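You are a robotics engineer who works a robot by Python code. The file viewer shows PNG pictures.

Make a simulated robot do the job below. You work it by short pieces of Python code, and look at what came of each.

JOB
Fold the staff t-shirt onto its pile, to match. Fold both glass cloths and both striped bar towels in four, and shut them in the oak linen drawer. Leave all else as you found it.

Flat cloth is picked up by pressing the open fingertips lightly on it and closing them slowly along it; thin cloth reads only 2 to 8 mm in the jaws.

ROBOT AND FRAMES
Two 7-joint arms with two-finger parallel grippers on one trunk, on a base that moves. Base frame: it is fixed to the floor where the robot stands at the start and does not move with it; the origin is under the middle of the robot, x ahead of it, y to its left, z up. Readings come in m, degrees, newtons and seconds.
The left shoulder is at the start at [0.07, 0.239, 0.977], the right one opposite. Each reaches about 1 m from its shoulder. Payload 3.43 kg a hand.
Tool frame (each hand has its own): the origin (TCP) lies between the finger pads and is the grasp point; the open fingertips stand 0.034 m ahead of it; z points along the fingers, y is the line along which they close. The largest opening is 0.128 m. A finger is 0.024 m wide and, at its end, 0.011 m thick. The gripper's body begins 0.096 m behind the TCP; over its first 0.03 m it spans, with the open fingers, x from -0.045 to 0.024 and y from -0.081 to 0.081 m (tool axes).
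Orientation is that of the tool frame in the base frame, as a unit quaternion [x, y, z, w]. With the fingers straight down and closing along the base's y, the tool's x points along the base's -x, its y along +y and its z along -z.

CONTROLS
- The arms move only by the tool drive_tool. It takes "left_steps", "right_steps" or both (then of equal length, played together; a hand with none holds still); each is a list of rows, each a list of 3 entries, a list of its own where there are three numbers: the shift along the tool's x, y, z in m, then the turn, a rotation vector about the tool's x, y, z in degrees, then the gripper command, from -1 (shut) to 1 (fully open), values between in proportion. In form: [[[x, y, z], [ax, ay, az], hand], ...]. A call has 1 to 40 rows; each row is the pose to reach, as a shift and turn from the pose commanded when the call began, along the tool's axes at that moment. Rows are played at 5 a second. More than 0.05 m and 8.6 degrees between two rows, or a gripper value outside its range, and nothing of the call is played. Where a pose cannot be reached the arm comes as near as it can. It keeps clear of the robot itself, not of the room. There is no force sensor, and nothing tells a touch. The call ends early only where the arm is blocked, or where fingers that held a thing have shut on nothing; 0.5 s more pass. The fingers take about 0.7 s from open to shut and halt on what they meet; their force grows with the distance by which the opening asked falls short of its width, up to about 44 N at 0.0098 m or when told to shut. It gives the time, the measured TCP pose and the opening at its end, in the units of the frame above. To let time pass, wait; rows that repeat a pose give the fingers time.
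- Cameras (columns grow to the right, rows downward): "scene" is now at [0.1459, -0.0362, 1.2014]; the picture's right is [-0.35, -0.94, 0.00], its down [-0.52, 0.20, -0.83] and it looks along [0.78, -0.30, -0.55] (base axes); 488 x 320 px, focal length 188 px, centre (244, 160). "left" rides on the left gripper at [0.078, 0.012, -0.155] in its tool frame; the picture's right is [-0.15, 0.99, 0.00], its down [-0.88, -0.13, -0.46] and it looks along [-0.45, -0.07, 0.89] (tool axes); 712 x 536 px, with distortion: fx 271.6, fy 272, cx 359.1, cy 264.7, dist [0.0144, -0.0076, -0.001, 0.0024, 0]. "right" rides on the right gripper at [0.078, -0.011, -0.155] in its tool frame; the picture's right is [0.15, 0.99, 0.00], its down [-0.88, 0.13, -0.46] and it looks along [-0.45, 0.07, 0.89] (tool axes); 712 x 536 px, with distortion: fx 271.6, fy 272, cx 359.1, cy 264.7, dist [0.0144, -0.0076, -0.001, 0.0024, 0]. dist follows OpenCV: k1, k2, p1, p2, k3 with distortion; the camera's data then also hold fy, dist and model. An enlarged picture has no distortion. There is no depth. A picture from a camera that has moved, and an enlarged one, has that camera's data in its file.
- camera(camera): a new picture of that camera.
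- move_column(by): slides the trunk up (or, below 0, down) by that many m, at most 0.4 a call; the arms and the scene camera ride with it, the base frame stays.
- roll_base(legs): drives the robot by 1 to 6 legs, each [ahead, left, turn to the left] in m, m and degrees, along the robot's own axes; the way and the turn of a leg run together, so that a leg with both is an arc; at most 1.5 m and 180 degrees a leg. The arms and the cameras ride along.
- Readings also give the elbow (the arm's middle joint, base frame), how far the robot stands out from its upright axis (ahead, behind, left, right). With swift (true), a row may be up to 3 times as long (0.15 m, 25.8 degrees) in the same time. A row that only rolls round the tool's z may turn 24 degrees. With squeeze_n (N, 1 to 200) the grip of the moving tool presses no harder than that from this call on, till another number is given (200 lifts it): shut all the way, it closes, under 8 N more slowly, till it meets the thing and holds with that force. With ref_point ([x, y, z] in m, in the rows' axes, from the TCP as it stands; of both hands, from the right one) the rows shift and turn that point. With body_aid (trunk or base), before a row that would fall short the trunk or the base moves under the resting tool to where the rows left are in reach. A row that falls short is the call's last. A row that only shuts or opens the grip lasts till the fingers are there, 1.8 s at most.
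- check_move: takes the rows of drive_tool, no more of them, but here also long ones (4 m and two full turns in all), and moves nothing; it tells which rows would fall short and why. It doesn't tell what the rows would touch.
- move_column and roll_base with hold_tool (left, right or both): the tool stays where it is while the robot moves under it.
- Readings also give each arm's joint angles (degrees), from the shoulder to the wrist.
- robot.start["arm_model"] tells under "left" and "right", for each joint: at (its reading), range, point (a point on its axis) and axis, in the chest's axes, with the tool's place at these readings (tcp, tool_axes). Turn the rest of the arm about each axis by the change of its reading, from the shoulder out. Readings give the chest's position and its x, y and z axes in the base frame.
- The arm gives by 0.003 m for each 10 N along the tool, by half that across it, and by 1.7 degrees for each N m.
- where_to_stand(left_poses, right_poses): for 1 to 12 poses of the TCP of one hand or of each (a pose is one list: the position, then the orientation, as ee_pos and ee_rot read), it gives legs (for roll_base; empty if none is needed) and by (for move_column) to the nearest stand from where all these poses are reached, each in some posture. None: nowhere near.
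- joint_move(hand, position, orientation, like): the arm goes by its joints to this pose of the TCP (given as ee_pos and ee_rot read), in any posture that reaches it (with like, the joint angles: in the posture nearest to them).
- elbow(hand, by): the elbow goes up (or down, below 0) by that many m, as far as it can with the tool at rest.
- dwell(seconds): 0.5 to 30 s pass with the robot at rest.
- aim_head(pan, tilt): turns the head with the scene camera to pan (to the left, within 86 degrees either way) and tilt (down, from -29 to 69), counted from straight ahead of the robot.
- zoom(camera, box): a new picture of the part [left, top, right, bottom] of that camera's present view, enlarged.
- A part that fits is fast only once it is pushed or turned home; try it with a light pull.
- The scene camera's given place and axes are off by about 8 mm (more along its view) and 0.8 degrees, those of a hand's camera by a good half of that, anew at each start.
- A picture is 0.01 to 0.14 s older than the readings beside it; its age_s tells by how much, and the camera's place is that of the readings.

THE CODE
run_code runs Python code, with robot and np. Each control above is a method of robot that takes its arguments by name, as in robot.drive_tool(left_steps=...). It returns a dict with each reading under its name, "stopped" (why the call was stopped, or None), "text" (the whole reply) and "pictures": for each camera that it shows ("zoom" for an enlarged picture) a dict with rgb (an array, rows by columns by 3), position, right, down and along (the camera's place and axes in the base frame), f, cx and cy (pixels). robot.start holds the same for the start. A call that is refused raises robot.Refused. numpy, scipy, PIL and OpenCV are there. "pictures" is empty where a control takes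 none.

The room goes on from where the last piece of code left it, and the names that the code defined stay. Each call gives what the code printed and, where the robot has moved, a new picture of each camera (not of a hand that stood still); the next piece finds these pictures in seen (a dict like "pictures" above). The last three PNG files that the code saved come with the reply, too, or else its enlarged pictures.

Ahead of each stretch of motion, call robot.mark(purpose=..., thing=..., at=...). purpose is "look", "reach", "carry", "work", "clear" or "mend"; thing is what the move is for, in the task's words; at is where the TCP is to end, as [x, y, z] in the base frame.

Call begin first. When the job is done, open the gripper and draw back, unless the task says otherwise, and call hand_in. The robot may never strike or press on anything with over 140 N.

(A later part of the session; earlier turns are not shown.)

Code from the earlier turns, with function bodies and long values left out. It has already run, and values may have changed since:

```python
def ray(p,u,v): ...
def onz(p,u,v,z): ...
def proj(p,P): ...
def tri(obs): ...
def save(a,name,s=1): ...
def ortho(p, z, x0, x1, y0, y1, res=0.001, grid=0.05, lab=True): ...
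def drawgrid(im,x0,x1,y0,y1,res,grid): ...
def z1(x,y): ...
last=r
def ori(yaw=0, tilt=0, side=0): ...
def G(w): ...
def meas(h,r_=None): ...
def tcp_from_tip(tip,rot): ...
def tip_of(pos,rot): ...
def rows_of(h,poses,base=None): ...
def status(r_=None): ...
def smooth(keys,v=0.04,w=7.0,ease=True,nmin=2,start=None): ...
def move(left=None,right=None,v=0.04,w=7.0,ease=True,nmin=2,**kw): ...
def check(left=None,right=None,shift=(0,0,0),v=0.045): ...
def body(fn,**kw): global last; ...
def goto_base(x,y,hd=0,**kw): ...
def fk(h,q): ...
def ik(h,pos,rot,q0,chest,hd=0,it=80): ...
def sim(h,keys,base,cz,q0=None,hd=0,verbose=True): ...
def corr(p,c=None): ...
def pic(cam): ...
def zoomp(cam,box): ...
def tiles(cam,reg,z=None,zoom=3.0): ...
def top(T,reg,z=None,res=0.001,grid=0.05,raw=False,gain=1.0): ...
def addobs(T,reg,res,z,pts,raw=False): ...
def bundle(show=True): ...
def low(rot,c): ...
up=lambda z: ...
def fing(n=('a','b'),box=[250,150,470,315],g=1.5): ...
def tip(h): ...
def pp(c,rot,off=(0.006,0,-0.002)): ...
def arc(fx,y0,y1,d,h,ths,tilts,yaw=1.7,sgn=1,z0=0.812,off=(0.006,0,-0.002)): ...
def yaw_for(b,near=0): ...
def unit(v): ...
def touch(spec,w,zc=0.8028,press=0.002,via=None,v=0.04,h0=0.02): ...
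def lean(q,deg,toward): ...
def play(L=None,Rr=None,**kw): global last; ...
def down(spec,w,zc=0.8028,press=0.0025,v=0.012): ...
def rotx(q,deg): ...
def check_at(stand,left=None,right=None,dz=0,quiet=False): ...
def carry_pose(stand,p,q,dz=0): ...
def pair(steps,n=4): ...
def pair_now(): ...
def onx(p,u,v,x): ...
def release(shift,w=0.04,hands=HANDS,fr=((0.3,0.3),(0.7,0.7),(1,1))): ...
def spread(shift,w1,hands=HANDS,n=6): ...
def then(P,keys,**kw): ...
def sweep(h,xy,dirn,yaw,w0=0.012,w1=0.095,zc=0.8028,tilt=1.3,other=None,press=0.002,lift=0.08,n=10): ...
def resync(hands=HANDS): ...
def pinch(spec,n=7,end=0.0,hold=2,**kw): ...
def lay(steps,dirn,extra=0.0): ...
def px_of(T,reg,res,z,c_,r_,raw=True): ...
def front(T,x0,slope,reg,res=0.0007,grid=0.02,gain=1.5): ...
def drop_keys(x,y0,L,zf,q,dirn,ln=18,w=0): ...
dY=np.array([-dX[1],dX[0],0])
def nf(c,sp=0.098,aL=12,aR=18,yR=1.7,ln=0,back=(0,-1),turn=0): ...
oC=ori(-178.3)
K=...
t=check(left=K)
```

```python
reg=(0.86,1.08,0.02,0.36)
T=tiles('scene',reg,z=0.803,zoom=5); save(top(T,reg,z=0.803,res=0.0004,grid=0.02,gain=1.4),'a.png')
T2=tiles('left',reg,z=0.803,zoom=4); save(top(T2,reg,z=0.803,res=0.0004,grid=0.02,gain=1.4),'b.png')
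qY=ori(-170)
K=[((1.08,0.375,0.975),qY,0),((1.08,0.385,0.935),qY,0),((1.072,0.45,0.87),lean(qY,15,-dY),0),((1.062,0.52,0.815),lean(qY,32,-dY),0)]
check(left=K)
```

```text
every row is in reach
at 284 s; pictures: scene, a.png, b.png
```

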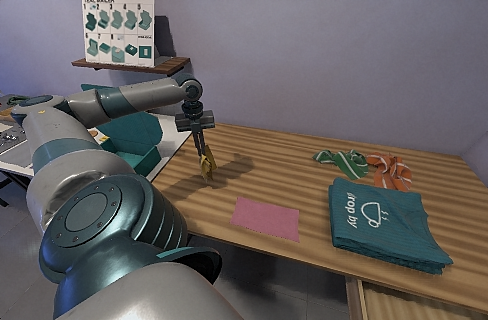

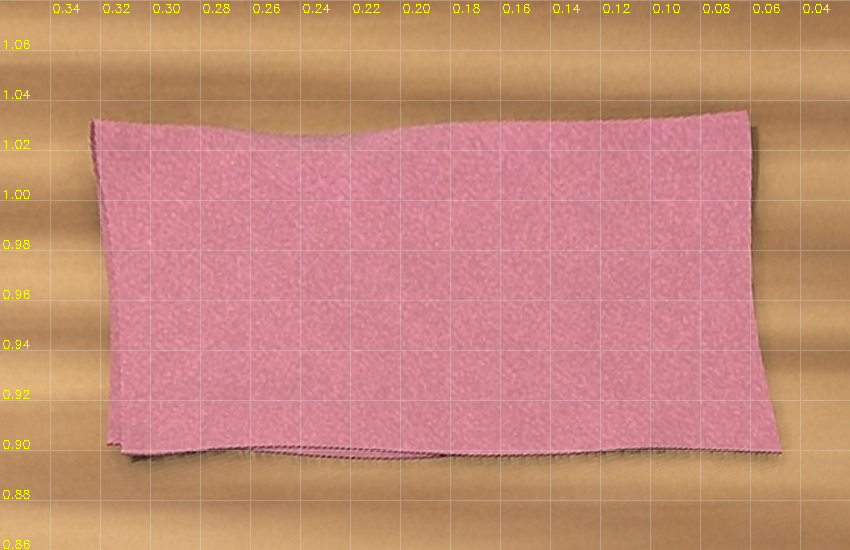

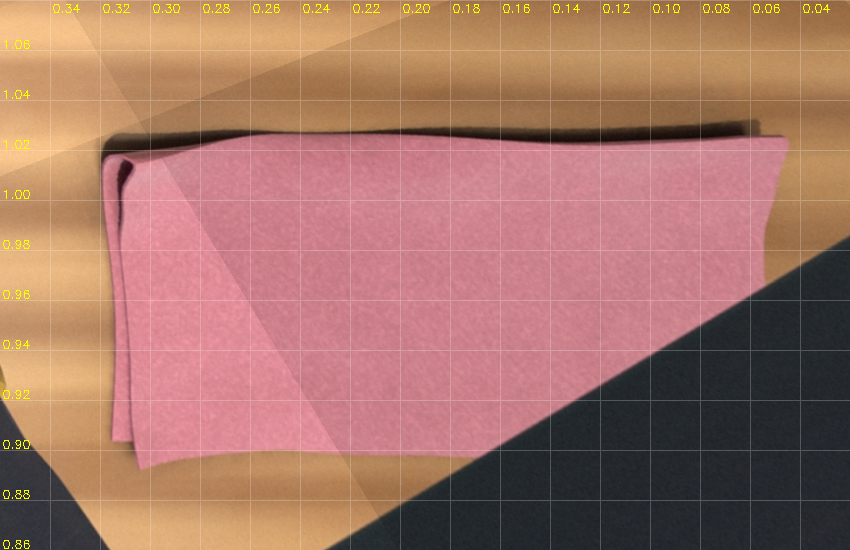

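```python
robot.mark(purpose='mend',thing='yellow glass cloth',at=[1.062,0.538,0.844])
move(left=K,v=0.03)
print(last['left_gripper_width'])
(aP,qaP),(bP,qbP)=nf((0.9635,0.187,0.803),sp=0.093,aL=12,aR=18,yR=1.7)
P=release(dY*0.012+up(0.004),w=0.025,hands=['left'])
P=then(P,{'left':[((1.06,0.55,0.87),lean(qY,20,-dY),0.04),((1.07,0.50,0.96),qY,0.05)]},v=0.04)
robot.mark(purpose='clear',thing='yellow glass cloth',at=[1.07,0.50,0.994])
play(P['left'],None)
regY=(0.94,1.22,0.30,0.62)
T=tiles('scene',regY,z=0.806,zoom=5); save(top(T,regY,z=0.806,res=0.0004,grid=0.02,gain=1.4),'a.png')
T2=tiles('left',regY,z=0.806,zoom=4); save(top(T2,regY,z=0.806,res=0.0004,grid=0.02,gain=1.4),'b.png')
KL=[((1.05,0.35,0.95),ori(-175),0.06),(aP+up(0.06),qaP,0.06)]
KR=[((0.72,-0.2,1.0),ori(-55),0.06),(bP+up(0.06),qbP,0.06)]
check(KL,KR)
```

```text
0.0034
every row is in reach
at 290 s; pictures: scene, left, a.png, b.png
```

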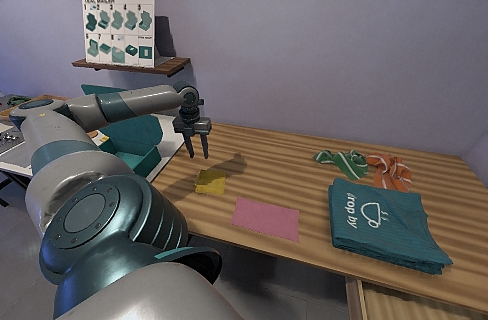

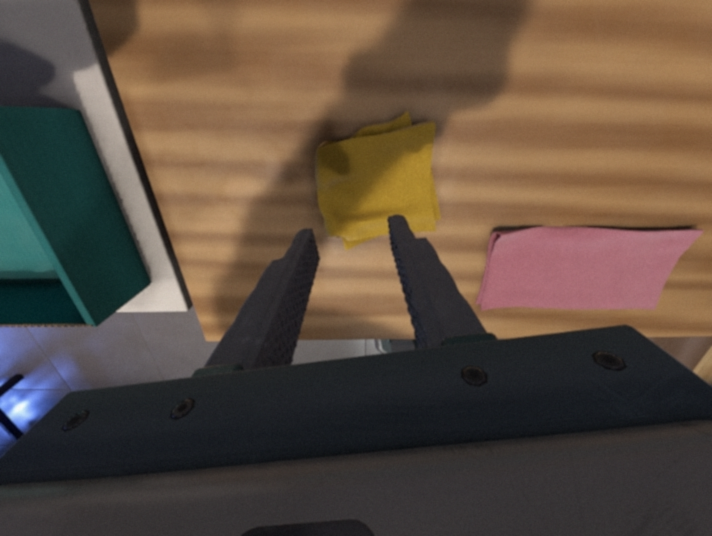

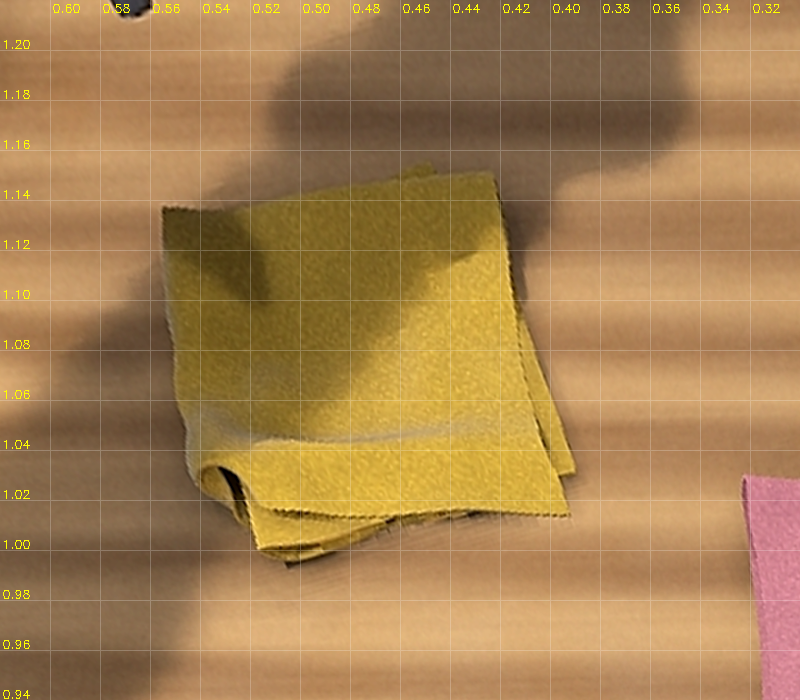

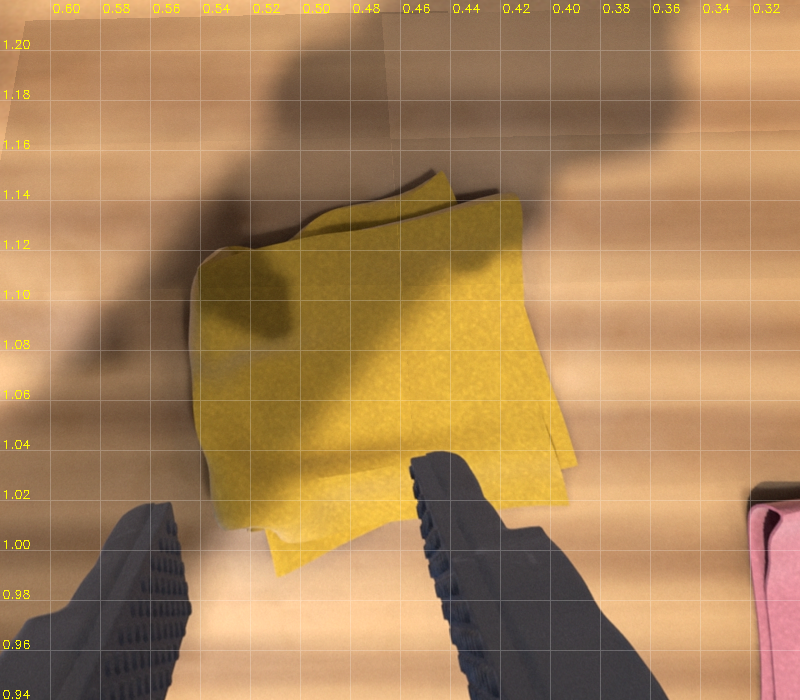

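```python
p=pic('scene'); uv=proj(corr(p),[[1.05,0.47,0.81]])[0]; print(uv)
z=zoomp('scene',[uv[0]-22,uv[1]-14,uv[0]+22,uv[1]+15]); save(np.clip(z['rgb']*1.5,0,255),'a.png',2)
save(np.clip(zoomp('left',[290,100,480,260])['rgb']*1.6,0,255),'b.png',1.4)
save(np.clip(zoomp('left',[300,170,420,260])['rgb']*1.5,0,255),'c.png',1.4)
```

```text
[209.3603 185.1431]
at 290 s; pictures: a.png, b.png, c.png
```

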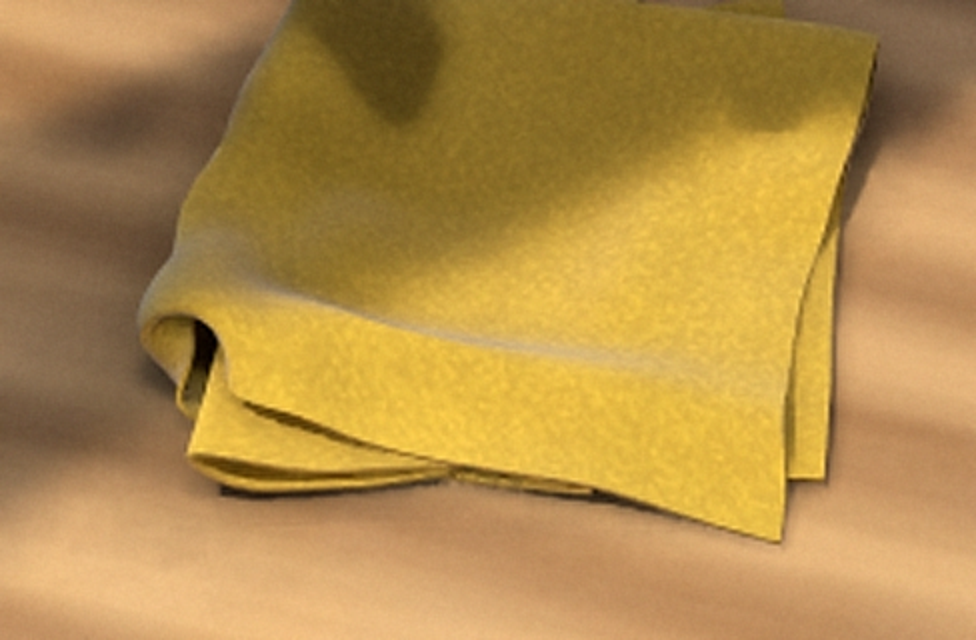

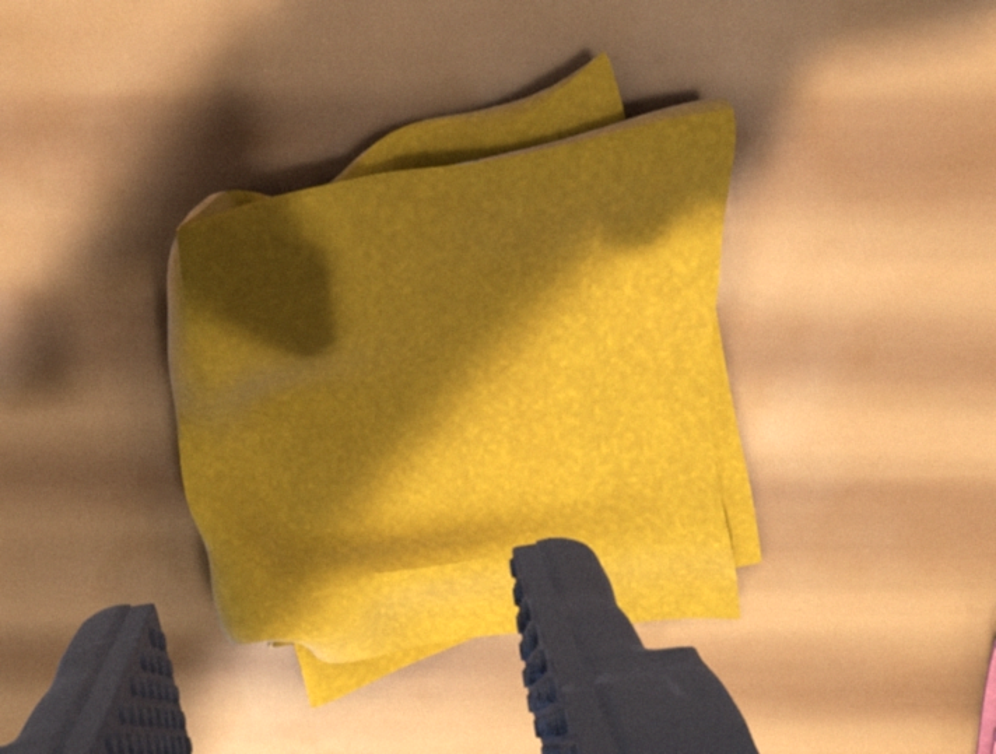

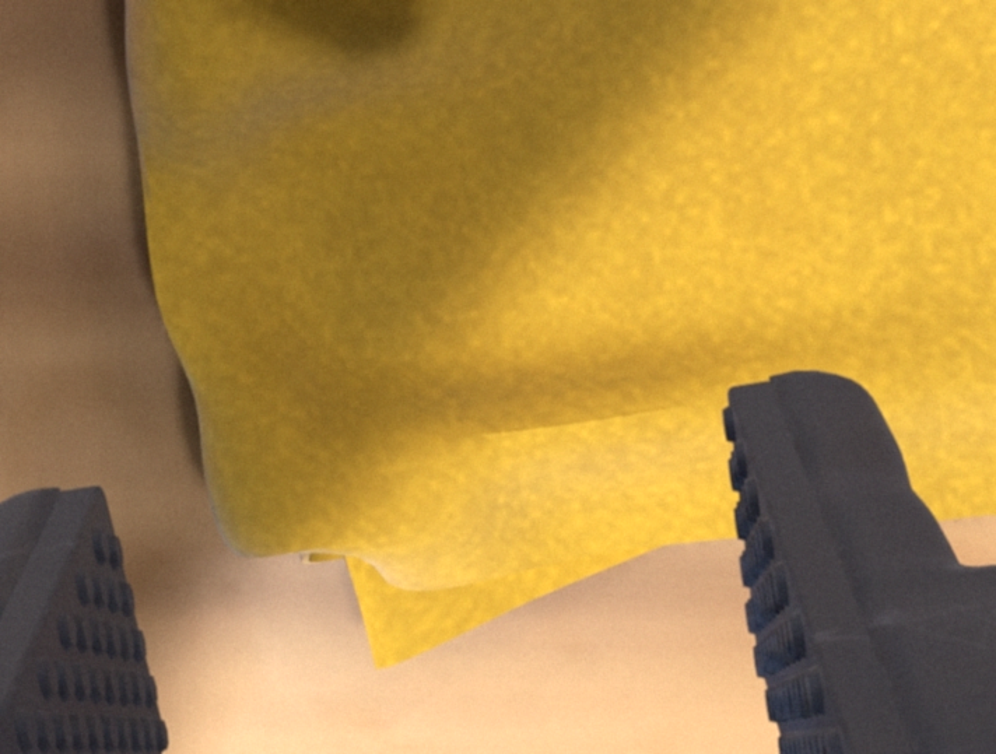

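```python
robot.mark(purpose='reach',thing='pink glass cloth',at=[float(x) for x in tcp_from_tip(aP,qaP)])
move(left=KL,right=KR,v=0.045,w=7.5)
status()
fing()
```

```text
left tip [1.0107 0.1883 0.8623] meas-cmd mm [ 0.8 -0.2 -0.8] rot err 0.4 w 0.0588 J [89.5, 65.3, -113.8, 112.7, 92.5, -69.1, -97.9] elb [1.001, 0.494, 1.262]
right tip [0.9156 0.1865 0.859 ] meas-cmd mm [-1.4  1.  -4. ] rot err 0.2 w 0.0587 J [73.0, -22.0, -102.6, 92.5, -124.3, 82.1, -98.0] elb [0.748, -0.142, 1.157]
t 295.4 base [0.4206, 0.1499, -35.2] chest [0.4259, 0.1502, 1.2767] stopped None
at 295 s; pictures: scene, right, left, a.png, b.png
```

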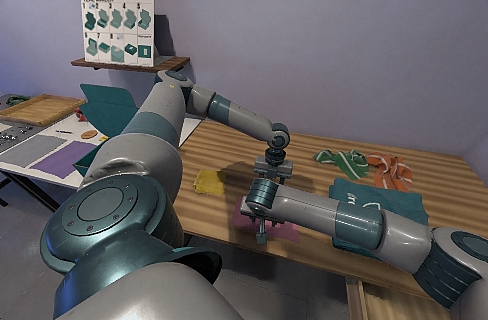

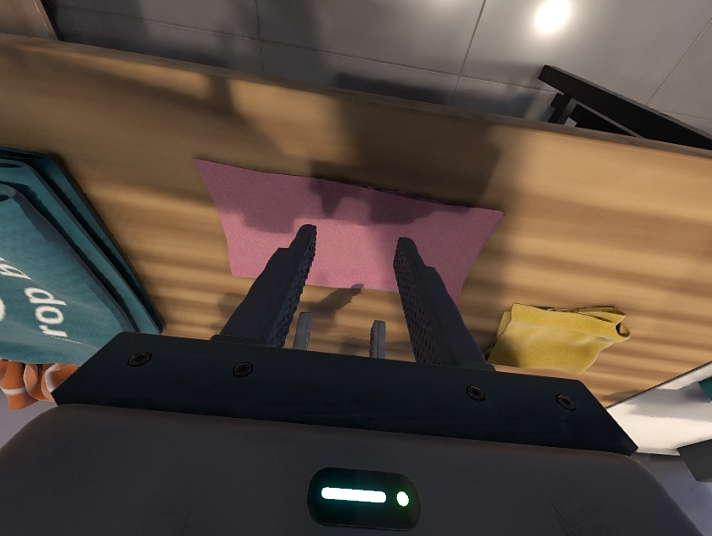

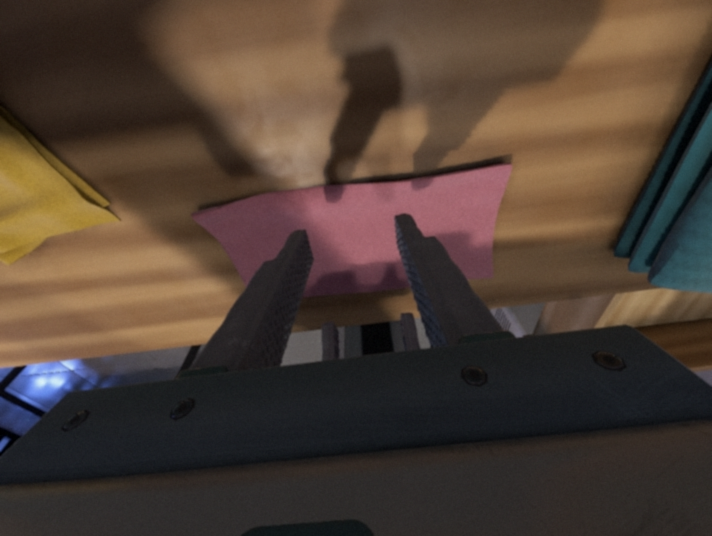

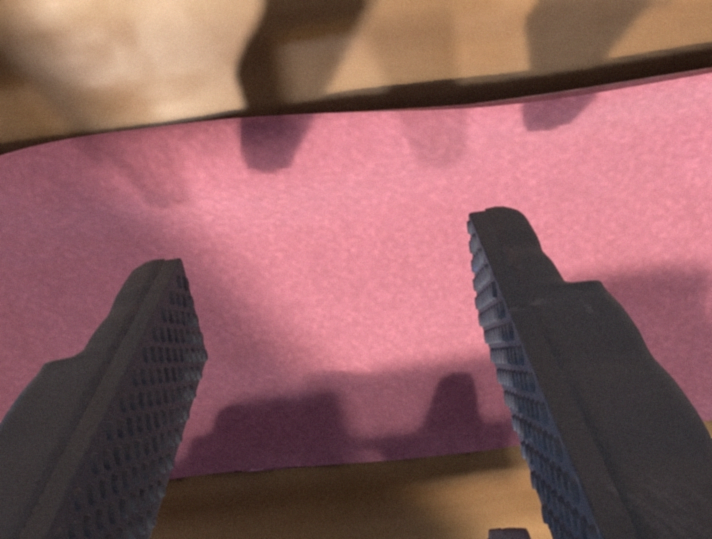

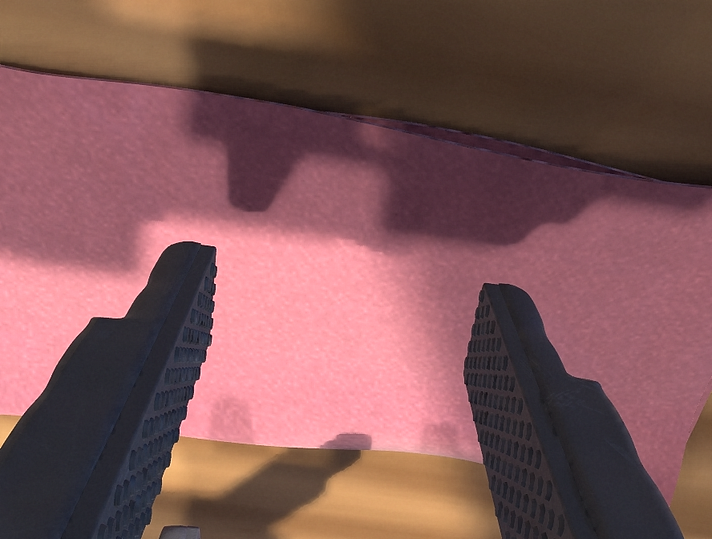

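```python
aL_=low(qaP,[1.016,0.1885,0.800]); bR_=low(qbP,[0.909,0.1855,0.800]); print(aL_,bR_)
t=check([(aL_,qaP,0.06)],[(bR_,qbP,0.06)])
if 'every row' in t:
    down({'left':((1.016,0.1885),qaP),'right':((0.909,0.1855),qbP)},0.06,zc=0.8028,press=0.0028)
    status(); fing()
```

```text
[1.0057 0.1882 0.8022] [0.919  0.1858 0.8032]
every row is in reach
left give mm 2.2 tip [1.0063 0.188  0.8043] w 0.0588
right give mm 2.9 tip [0.9176 0.1865 0.8062] w 0.0587
left tip [1.0063 0.188  0.8043] meas-cmd mm [ 0.5 -0.3  1.4] rot err 0.4 w 0.0588 J [82.7, 62.8, -114.6, 109.2, 88.4, -63.3, -98.0] elb [1.006, 0.4799, 1.236]
right tip [0.9176 0.1865 0.8062] meas-cmd mm [-1.5  0.8 -1.1] rot err 0.3 w 0.0587 J [69.0, -22.2, -107.6, 88.1, -127.8, 77.4, -98.5] elb [0.74, -0.135, 1.13]
t 297.4 base [0.4206, 0.1499, -35.2] chest [0.4248, 0.1501, 1.277] stopped None
at 297 s; pictures: scene, right, left, a.png, b.png
```

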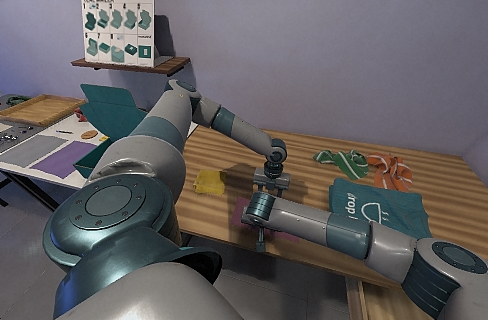

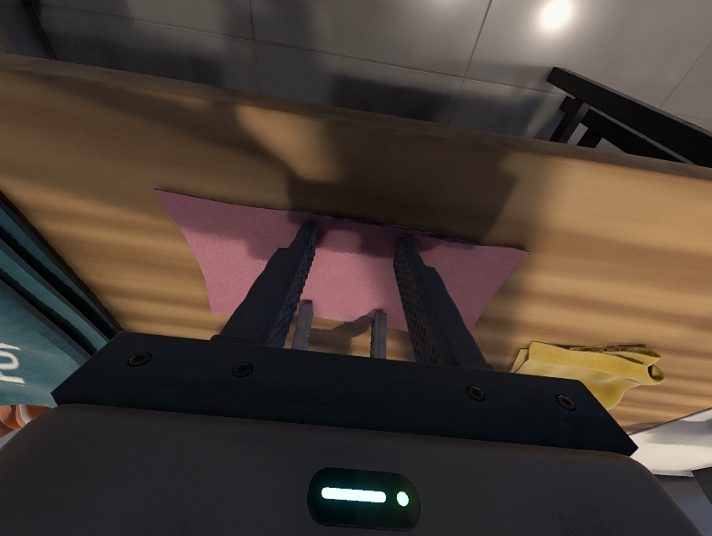

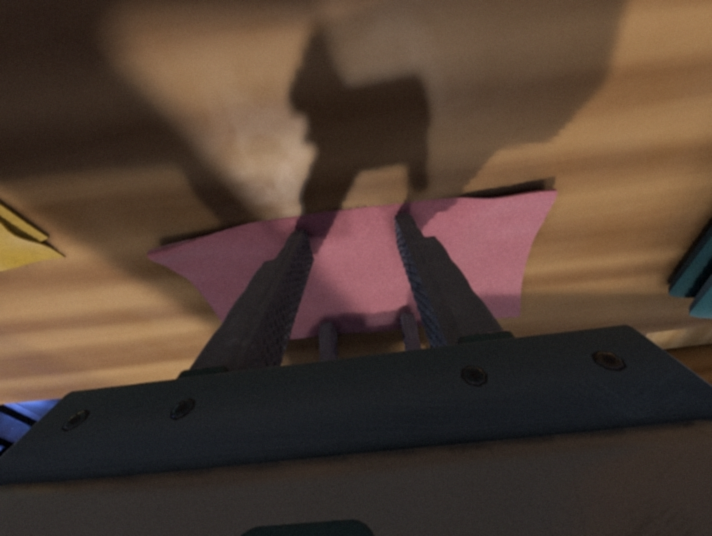

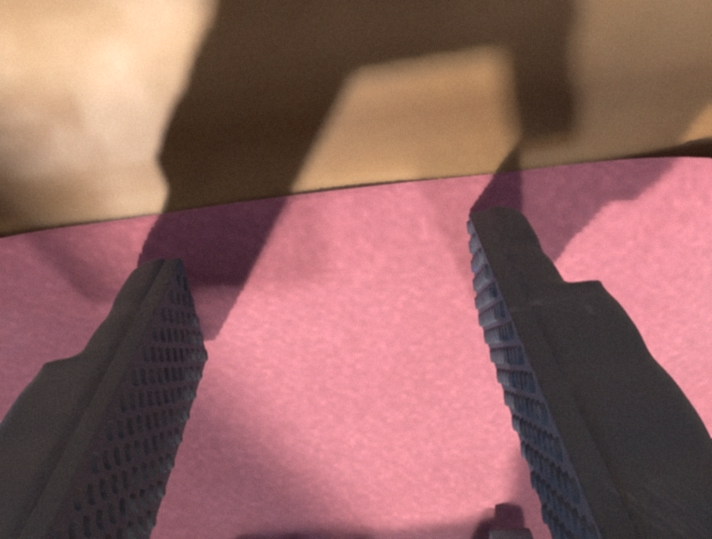

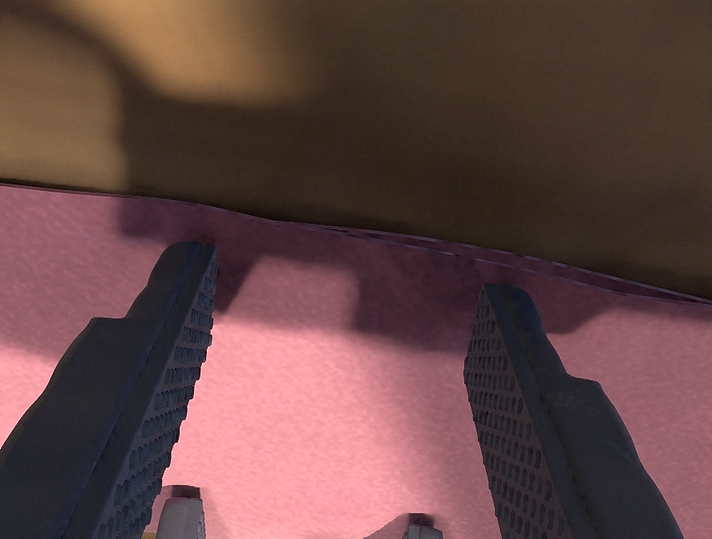

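```python
robot.mark(purpose='work',thing='pink glass cloth',at=[0.96,0.18,0.84])
sh=np.array([-0.003,-0.009,0])
pinch({'left':sh,'right':sh},n=8,hold=1)
status(); fing()
c0,ang,sp=pair_now(); print(c0,ang,sp)
steps=[(c0+[0,-0.01,0.06],0),(c0+[-0.01,-0.03,0.15],0),((0.80,0.02,0.965),0),((0.70,-0.22,0.94),0),((0.683,-0.37,0.82),0)]
Kc=pair(steps)
Kl=lay([((0.683,-0.355,0.77),0),((0.681,-0.305,0.725),13),((0.68,-0.25,0.684),26)],dY)
check(Kc['left']+Kl['left'],Kc['right']+Kl['right'])
```

```text
left tip [1.0032 0.1799 0.8045] meas-cmd mm [0.6 0.5 0.4] rot err 0.4 w 0.0032 J [82.6, 61.7, -114.3, 109.1, 88.8, -63.7, -97.5] elb [1.009, 0.4719, 1.234]
right tip [0.9149 0.179  0.8063] meas-cmd mm [-1.1  2.2 -2.1] rot err 0.5 w 0.0088 J [69.4, -21.1, -107.6, 89.4, -127.6, 77.2, -98.7] elb [0.74, -0.144, 1.131]
t 299.7 base [0.4206, 0.1499, -35.2] chest [0.4252, 0.1503, 1.2767] stopped None
[0.959  0.1794 0.8054] 0.5339109150771314 0.0883169419443657
right hand would fall short: row 4, 5, 8 (row 4: joint 4 at its end (1 is at the shoulder); short by 0.184 m and 0.0 degrees; another posture of the arm reaches the last pose; with body_aid the robot looks for a place from which the rows are in reach)
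at 300 s; pictures: scene, right, left, a.png, b.png
```

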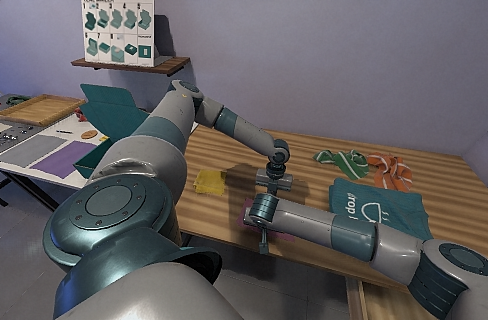

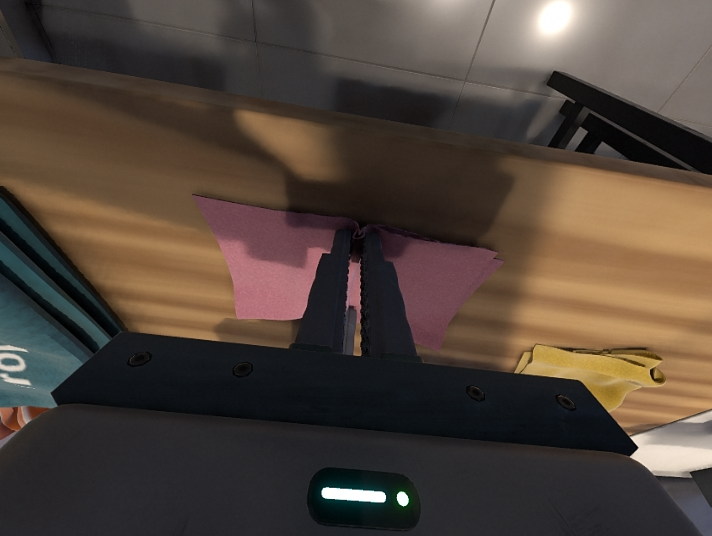

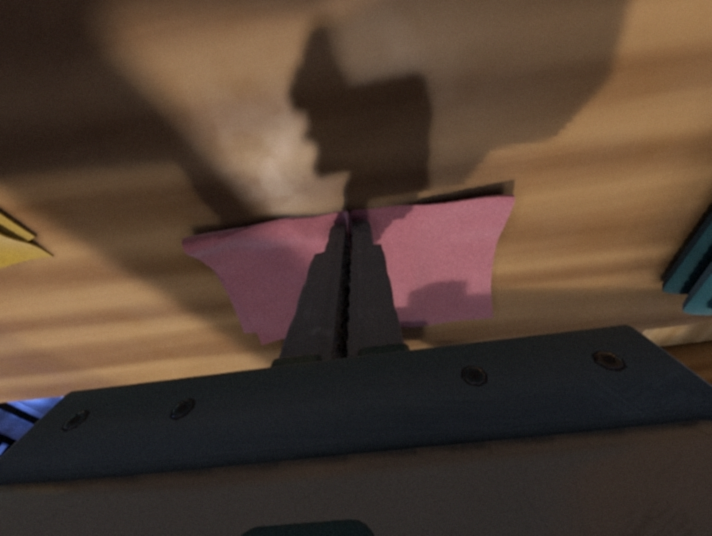

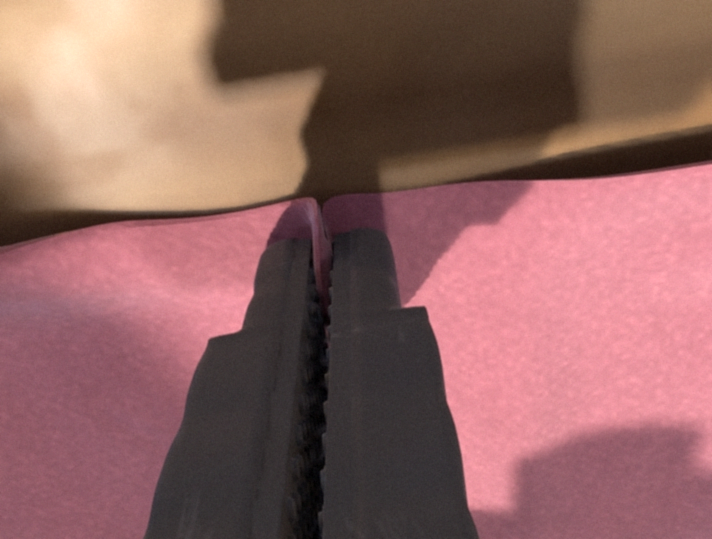

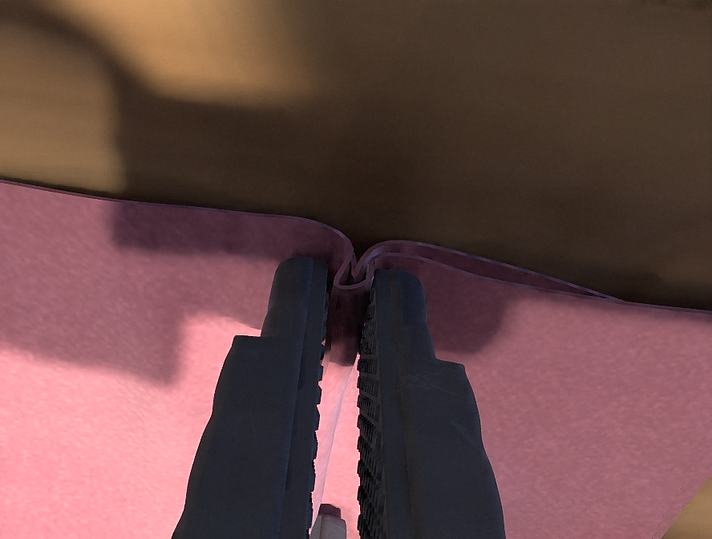

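```python
def tryp(steps,lays,dirn=dY,dz=0,stand=None):
    Kc=pair(steps); 
    # lay keys relative to the pair's last orientation
    aL,qL,_=Kc['left'][-1]; aR,qR,_=Kc['right'][-1]; cc=(aL+aR)/2; back=(-dirn[0],-dirn[1])
    L=Kc['left']+[(np.array(c)+aL-cc,lean(qL,l,back),0) for c,l in lays]; Rr=Kc['right']+[(np.array(c)+aR-cc,lean(qR,l,back),0) for c,l in lays]
    st=stand or last['robot x, y, heading']
    print(check_at(st,L,Rr,dz=dz,quiet=True)[:220]); return L,Rr
lays=[((0.683,-0.355,0.77),0),((0.681,-0.305,0.725),13),((0.68,-0.25,0.684),26)]
for dz in (0,0.06):
  for mid in [[((0.87,0.05,0.95),0),((0.80,-0.12,0.915),0),((0.75,-0.27,0.87),0)],[((0.87,0.05,0.95),0),((0.79,-0.12,0.91),0),((0.72,-0.27,0.85),0)]]:
    L,Rr=tryp([(c0+[0,-0.01,0.06],0),(c0+[-0.01,-0.03,0.14],0)]+mid+[((0.686,-0.365,0.805),0)],lays,dz=dz)
```

```text
right hand would fall short: row 9 (row 9: joint 5 at its end (1 is at the shoulder); short by 0.058 m and 11.0 degrees; another posture of the arm reaches the last pose; with body_aid the robot looks for a place from wh
right hand would fall short: row 9 (row 9: joint 5 at its end (1 is at the shoulder); short by 0.058 m and 11.0 degrees; another posture of the arm reaches the last pose; with body_aid the robot looks for a place from wh
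right hand would fall short: row 8, 9 (row 8: joint 5 at its end (1 is at the shoulder); short by 0.003 m and 1.0 degrees; another posture of the arm reaches the last pose; with body_aid the robot looks for a place from 
right hand would fall short: row 9 (row 9: joint 5 at its end (1 is at the shoulder); short by 0.076 m and 14.0 degrees; another posture of the arm reaches the last pose; with body_aid the robot looks for a place from wh
at 300 s; pictures: scene
```

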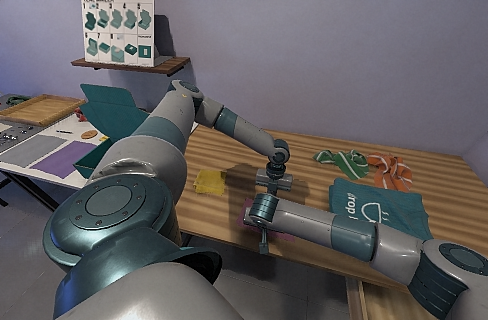

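```python
mid=[((0.87,0.05,0.95),0),((0.80,-0.12,0.915),0),((0.75,-0.27,0.87),0)]
base_steps=[(c0+[0,-0.01,0.06],0),(c0+[-0.01,-0.03,0.14],0)]+mid
print('+y lay, lower trunk / less lean')
for dz in (0,-0.06,-0.12):
    L,Rr=tryp(base_steps+[((0.686,-0.365,0.805),0)],[((0.683,-0.355,0.77),0),((0.681,-0.305,0.725),8),((0.68,-0.25,0.684),15)],dz=dz)
print('-y lay')
for ln in (15,25,32):
    L,Rr=tryp(base_steps[:4]+[((0.70,-0.21,0.85),0),((0.683,-0.215,0.80),0)],[((0.683,-0.225,0.77),0),((0.683,-0.27,0.725),ln/2),((0.684,-0.32,0.684),ln)],dirn=-dY)
o=sim('right',[(k[0],k[1]) for k in Rr],(0.4206,0.1499),1.2767,hd=-35.2)
o=sim('left',[(k[0],k[1]) for k in L],(0.4206,0.1499),1.2767,hd=-35.2)
```

```text
+y lay, lower trunk / less lean
right hand would fall short: row 9 (row 9: joint 5 at its end (1 is at the shoulder); short by 0.024 m and 2.0 degrees; another posture of the arm reaches the last pose; with body_aid the robot looks for a place from whi
every row is in reach
every row is in reach
-y lay
left hand would fall short: row 9 (row 9: the arm would meet the robot's body; short by 0.029 m and 3.0 degrees; the last pose is in reach with the trunk moved by -0.3 m; with body_aid the robot looks for a place from wh
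left hand would fall short: row 9 (row 9: the arm would meet the robot's body; short by 0.052 m and 9.0 degrees; no clear posture reaches the last pose from here; it does with the base 0.071 m ahead and -0.071 to the lef
left hand would fall short: row 9 (row 9: the arm would meet the robot's body; short by 0.064 m and 14.0 degrees; no clear posture reaches the last pose from here; it does with the base 0.071 m ahead and -0.071 to the le
right [0.916 0.168 0.868] err 0.000 [  74.  -20. -102.   95. -123.   81.  -98.] elb [ 0.75 -0.16  1.17]
right [0.906 0.148 0.948] err 0.000 [  83.  -17.  -96.  102. -116.   85.  -96.] elb [ 0.76 -0.19  1.22]
right [0.827 0.049 0.952] err 0.000 [  86.   -3.  -99.  124. -116.   85.  -88.] elb [ 0.72 -0.29  1.24]
right [ 0.757 -0.121  0.917] err 0.000 [  85.   25. -106.  138. -125.   78. -100.] elb [ 0.58 -0.44  1.23]
right [ 0.657 -0.211  0.852] err 0.017 [  66.   50. -101.  142. -139.   77. -118.] elb [ 0.39 -0.5   1.15]
right [ 0.64  -0.216  0.802] err 0.000 [  59.   52. -103.  140. -147.   73. -120.] elb [ 0.36 -0.49  1.12]
right [ 0.64  -0.226  0.772] err 0.000 [  56.   52. -103.  136. -149.   69. -122.] elb [ 0.35 -0.48  1.11]
right [ 0.64  -0.271  0.727] err 0.000 [  64.   59. -113.  119. -125.   36. -142.] elb [ 0.32 -0.5   1.16]
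right [ 0.641 -0.321  0.686] err 0.125 [  22.   54.  -53.   95.  -90.   58. -170.] elb [ 0.25 -0.43  1.03]
left [1.002 0.171 0.863] err 0.000 [  87.   64. -112.  113.   92.  -69.  -96.] elb [1.01 0.48 1.26]
left [0.992 0.151 0.943] err 0.000 [  95.   63. -108.  117.   98.  -77.  -92.] elb [1.01 0.48 1.29]
left [0.913 0.051 0.948] err 0.000 [  94.   49. -106.  122.   97.  -74.  -73.] elb [1.04 0.37 1.29]
left [ 0.843 -0.119  0.913] err 0.000 [  88.   23. -104.  106.   95.  -70.  -62.] elb [1.03 0.18 1.26]
left [ 0.743 -0.209  0.848] err 0.000 [  81.    6. -105.   95.   90.  -68.  -54.] elb [0.97 0.07 1.2 ]
left [ 0.726 -0.214  0.798] err 0.000 [  76.    3. -107.   92.   85.  -66.  -54.] elb [0.95 0.06 1.16]
left [ 0.726 -0.224  0.768] err 0.000 [  73.    2. -107.   87.   83.  -66.  -57.] elb [0.94 0.06 1.14]
left [ 0.726 -0.269  0.723] err 0.000 [  66.  -17. -106.   46.   94.  -81.  -77.] elb [ 0.83 -0.03  1.11]
left [ 0.727 -0.319  0.682] err 0.232 [ 57. -21. -90.  17.  75. -96. -88.] elb [ 0.78 -0.03  1.07]
at 300 s; pictures: scene
```

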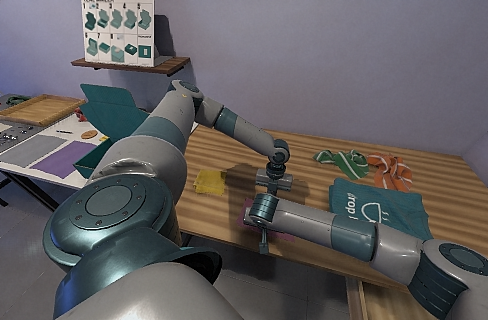

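```python
for dz in (-0.09,-0.13,-0.18):
  for ln in (22,28):
    print(dz,ln,end=' ')
    L,Rr=tryp(base_steps+[((0.686,-0.365,0.805),0)],[((0.683,-0.355,0.77),0),((0.681,-0.305,0.725),ln/2),((0.68,-0.25,0.684),ln)],dz=dz)
o=sim('right',[(k[0],k[1]) for k in Rr],(0.4206,0.1499),1.2767-0.13,hd=-35.2)
```

```text
-0.09 22 every row is in reach
-0.09 28 every row is in reach
-0.13 22 every row is in reach
-0.13 28 right hand would fall short: row 9 (row 9: joint 4 at its end (1 is at the shoulder); short by 0.057 m and 11.0 degrees; another posture of the arm reaches the last pose; with body_aid the robot looks for a place from wh
-0.18 22 right hand would fall short: row 8, 9 (row 8: joint 4 at its end (1 is at the shoulder); short by 0.021 m and 3.0 degrees; the last pose is in reach with the trunk moved by 0.05 m; with body_aid the robot looks for a pla
-0.18 28 right hand would fall short: row 8, 9 (row 8: joint 4 at its end (1 is at the shoulder); short by 0.03 m and 6.0 degrees; the last pose is in reach with the trunk moved by 0.05 m; with body_aid the robot looks for a plac
right [0.916 0.168 0.868] err 0.000 [  86.  -20.  -91.   99. -111.   88.  -98.] elb [ 0.77 -0.17  1.12]
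right [0.906 0.148 0.948] err 0.000 [  95.  -17.  -85.  102. -102.   90.  -97.] elb [ 0.76 -0.19  1.19]
right [0.827 0.049 0.952] err 0.000 [  96.   -2.  -84.  124. -100.   91.  -91.] elb [ 0.72 -0.29  1.2 ]
right [ 0.757 -0.121  0.917] err 0.000 [  91.   26.  -86.  140. -103.   88. -103.] elb [ 0.58 -0.45  1.16]
right [ 0.707 -0.271  0.872] err 0.000 [  84.   53.  -87.  140. -107.   80. -130.] elb [ 0.39 -0.51  1.12]
right [ 0.643 -0.366  0.807] err 0.000 [  78.   71.  -92.  135. -111.   67. -150.] elb [ 0.25 -0.51  1.11]
right [ 0.64  -0.356  0.772] err 0.000 [  73.   70.  -94.  135. -118.   65. -147.] elb [ 0.26 -0.5   1.09]
right [ 0.638 -0.306  0.727] err 0.014 [  65.   57. -100.  142. -146.   84. -127.] elb [ 0.34 -0.5   1.03]
right [ 0.637 -0.251  0.686] err 0.010 [  72.   31. -129.  142. -159.  103.  -98.] elb [ 0.52 -0.45  1.01]
at 300 s; pictures: scene
```

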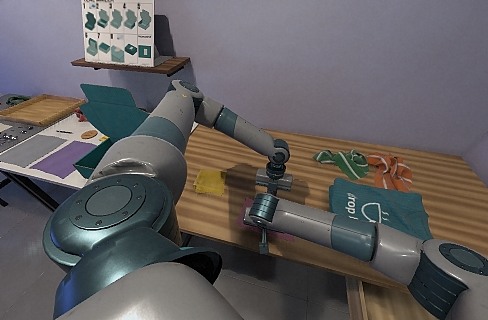

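```python
Kc=pair([(c0+[0,-0.005,0.06],0,0.001),(c0+[-0.01,-0.025,0.14],0,0.002),((0.88,0.05,0.96),0,0.002),((0.81,-0.13,0.96),0,0.002),((0.73,-0.33,0.93),0,0.002)])
t=check(Kc['left'],Kc['right'])
if 'every row' in t:
    robot.mark(purpose='carry',thing='pink glass cloth',at=[0.73,-0.33,0.875])
    ok=move(v=0.03,**Kc)
    if ok: body(robot.move_column,by=-0.09)
    body(robot.aim_head,pan=-15,tilt=55)
    status(); print(pair_now())
    p=pic('scene'); uv=proj(corr(p),[[0.73,-0.33,0.79]])[0]; print(uv)
    z=zoomp('scene',[uv[0]-45,uv[1]-30,uv[0]+45,uv[1]+30]); save(np.clip(z['rgb']*1.5,0,255),'c.png',2)
    fing()
```

```text
every row is in reach
left tip [ 0.7745 -0.3312  0.8372] meas-cmd mm [ 0.7 -2.4 -0.8] rot err 0.3 w 0.0031 J [88.9, -6.8, -102.4, 68.3, 105.4, -73.9, -71.0] elb [0.912, -0.005, 1.171]
right tip [ 0.6845 -0.3324  0.8403] meas-cmd mm [-0.8 -1.3 -2.2] rot err 0.5 w 0.0087 J [82.5, 61.5, -97.7, 134.4, -114.5, 68.4, -140.3] elb [0.319, -0.514, 1.151]
t 308.9 base [0.4206, 0.1499, -35.2] chest [0.4228, 0.1451, 1.1856] stopped None
(array([ 0.7295, -0.3318,  0.8387]), np.float64(0.7848923928354233), np.float64(0.09005546041658688))
[265.9217 153.323 ]
at 309 s; pictures: scene, right, left, c.png, a.png, b.png
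```

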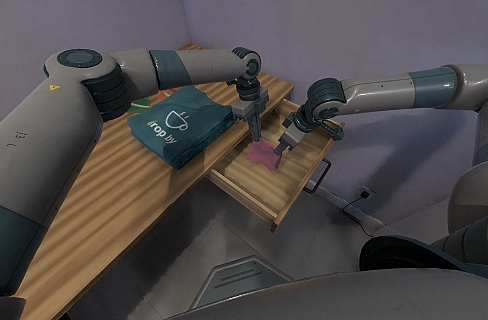

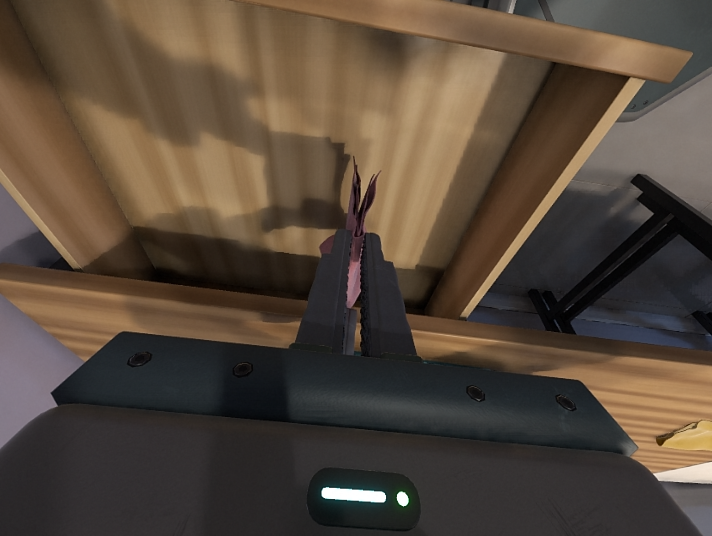

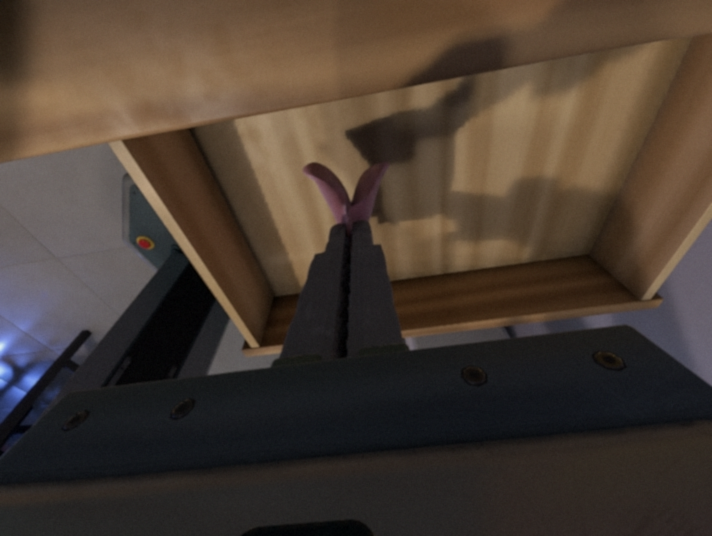

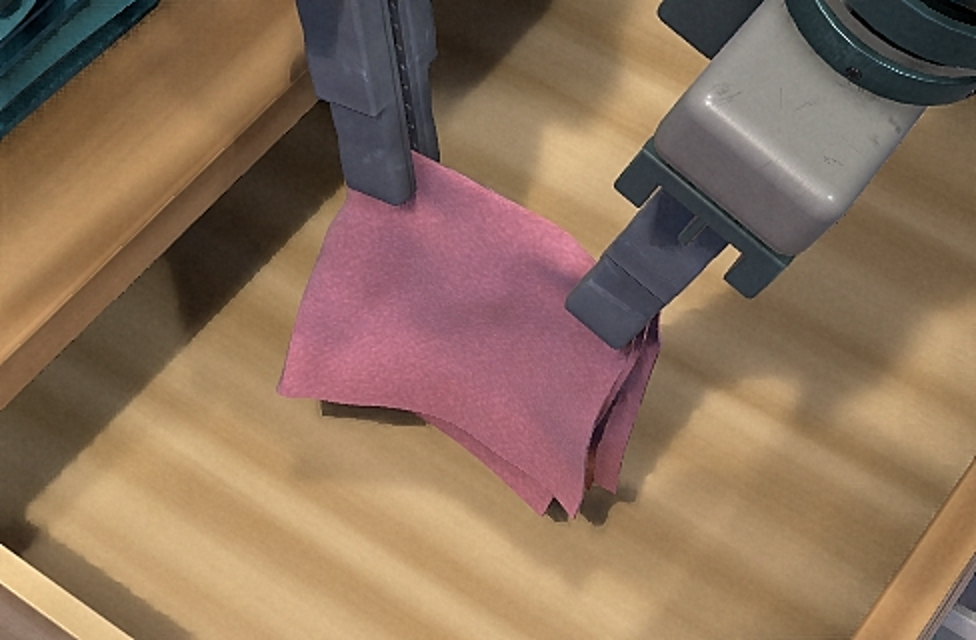

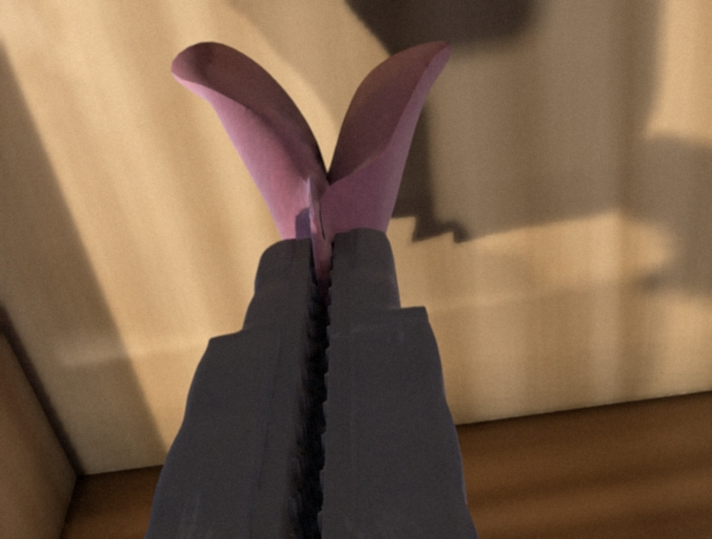

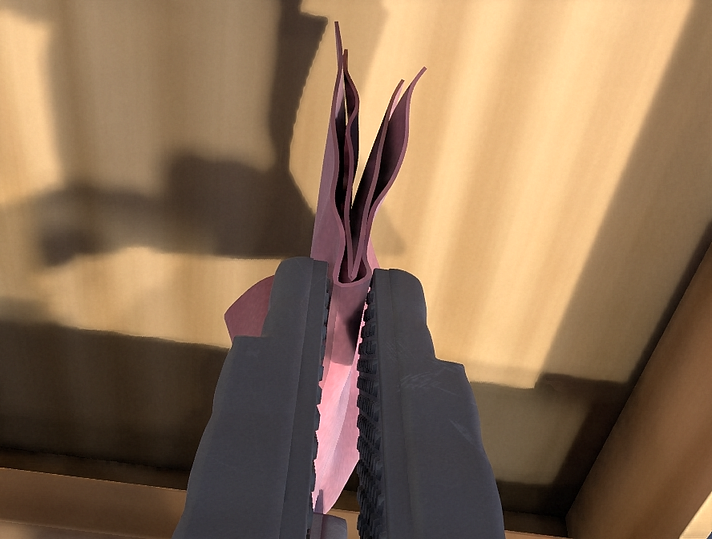

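```python
for ln in (26,22,18):
    Kl=lay([((0.69,-0.385,0.805),0.3*ln),((0.684,-0.36,0.772),0.6*ln),((0.683,-0.32,0.745),0.8*ln),((0.682,-0.28,0.712),0.92*ln),((0.681,-0.246,0.684),ln)],dY)
    t=check(Kl['left'],Kl['right'])
    if 'every row' in t: break
if 'every row' in t:
    robot.mark(purpose='carry',thing='pink glass cloth',at=[0.681,-0.231,0.715])
    ok=move(v=0.02,**Kl)
    status(); print(ln,pair_now())
    p=pic('scene'); uv=proj(corr(p),[[0.68,-0.29,0.68]])[0]; print(uv)
    z=zoomp('scene',[uv[0]-45,uv[1]-30,uv[0]+45,uv[1]+30]); save(np.clip(z['rgb']*1.5,0,255),'c.png',2)
    fing(box=[200,90,520,330])
```

```text
every row is in reach
left tip [ 0.7257 -0.2465  0.6818] meas-cmd mm [ 0.4 -1.8  0. ] rot err 0.3 w 0.0031 J [74.5, 10.3, -114.6, 103.1, 52.2, -42.3, -36.4] elb [0.976, 0.109, 1.059]
right tip [ 0.6359 -0.2488  0.6842] meas-cmd mm [-0.9 -1.7 -2. ] rot err 0.4 w 0.0064 J [66.0, 33.6, -126.4, 138.4, -164.2, 99.6, -102.5] elb [0.486, -0.453, 1.017]
t 312.5 base [0.4206, 0.1499, -35.2] chest [0.4232, 0.1465, 1.1856] stopped None
26 (array([ 0.6808, -0.2477,  0.683 ]), np.float64(1.4384942253421646), np.float64(0.08978950852047672))
[267.8563 181.4329]
at 313 s; pictures: scene, right, left, c.png, a.png, b.png
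```

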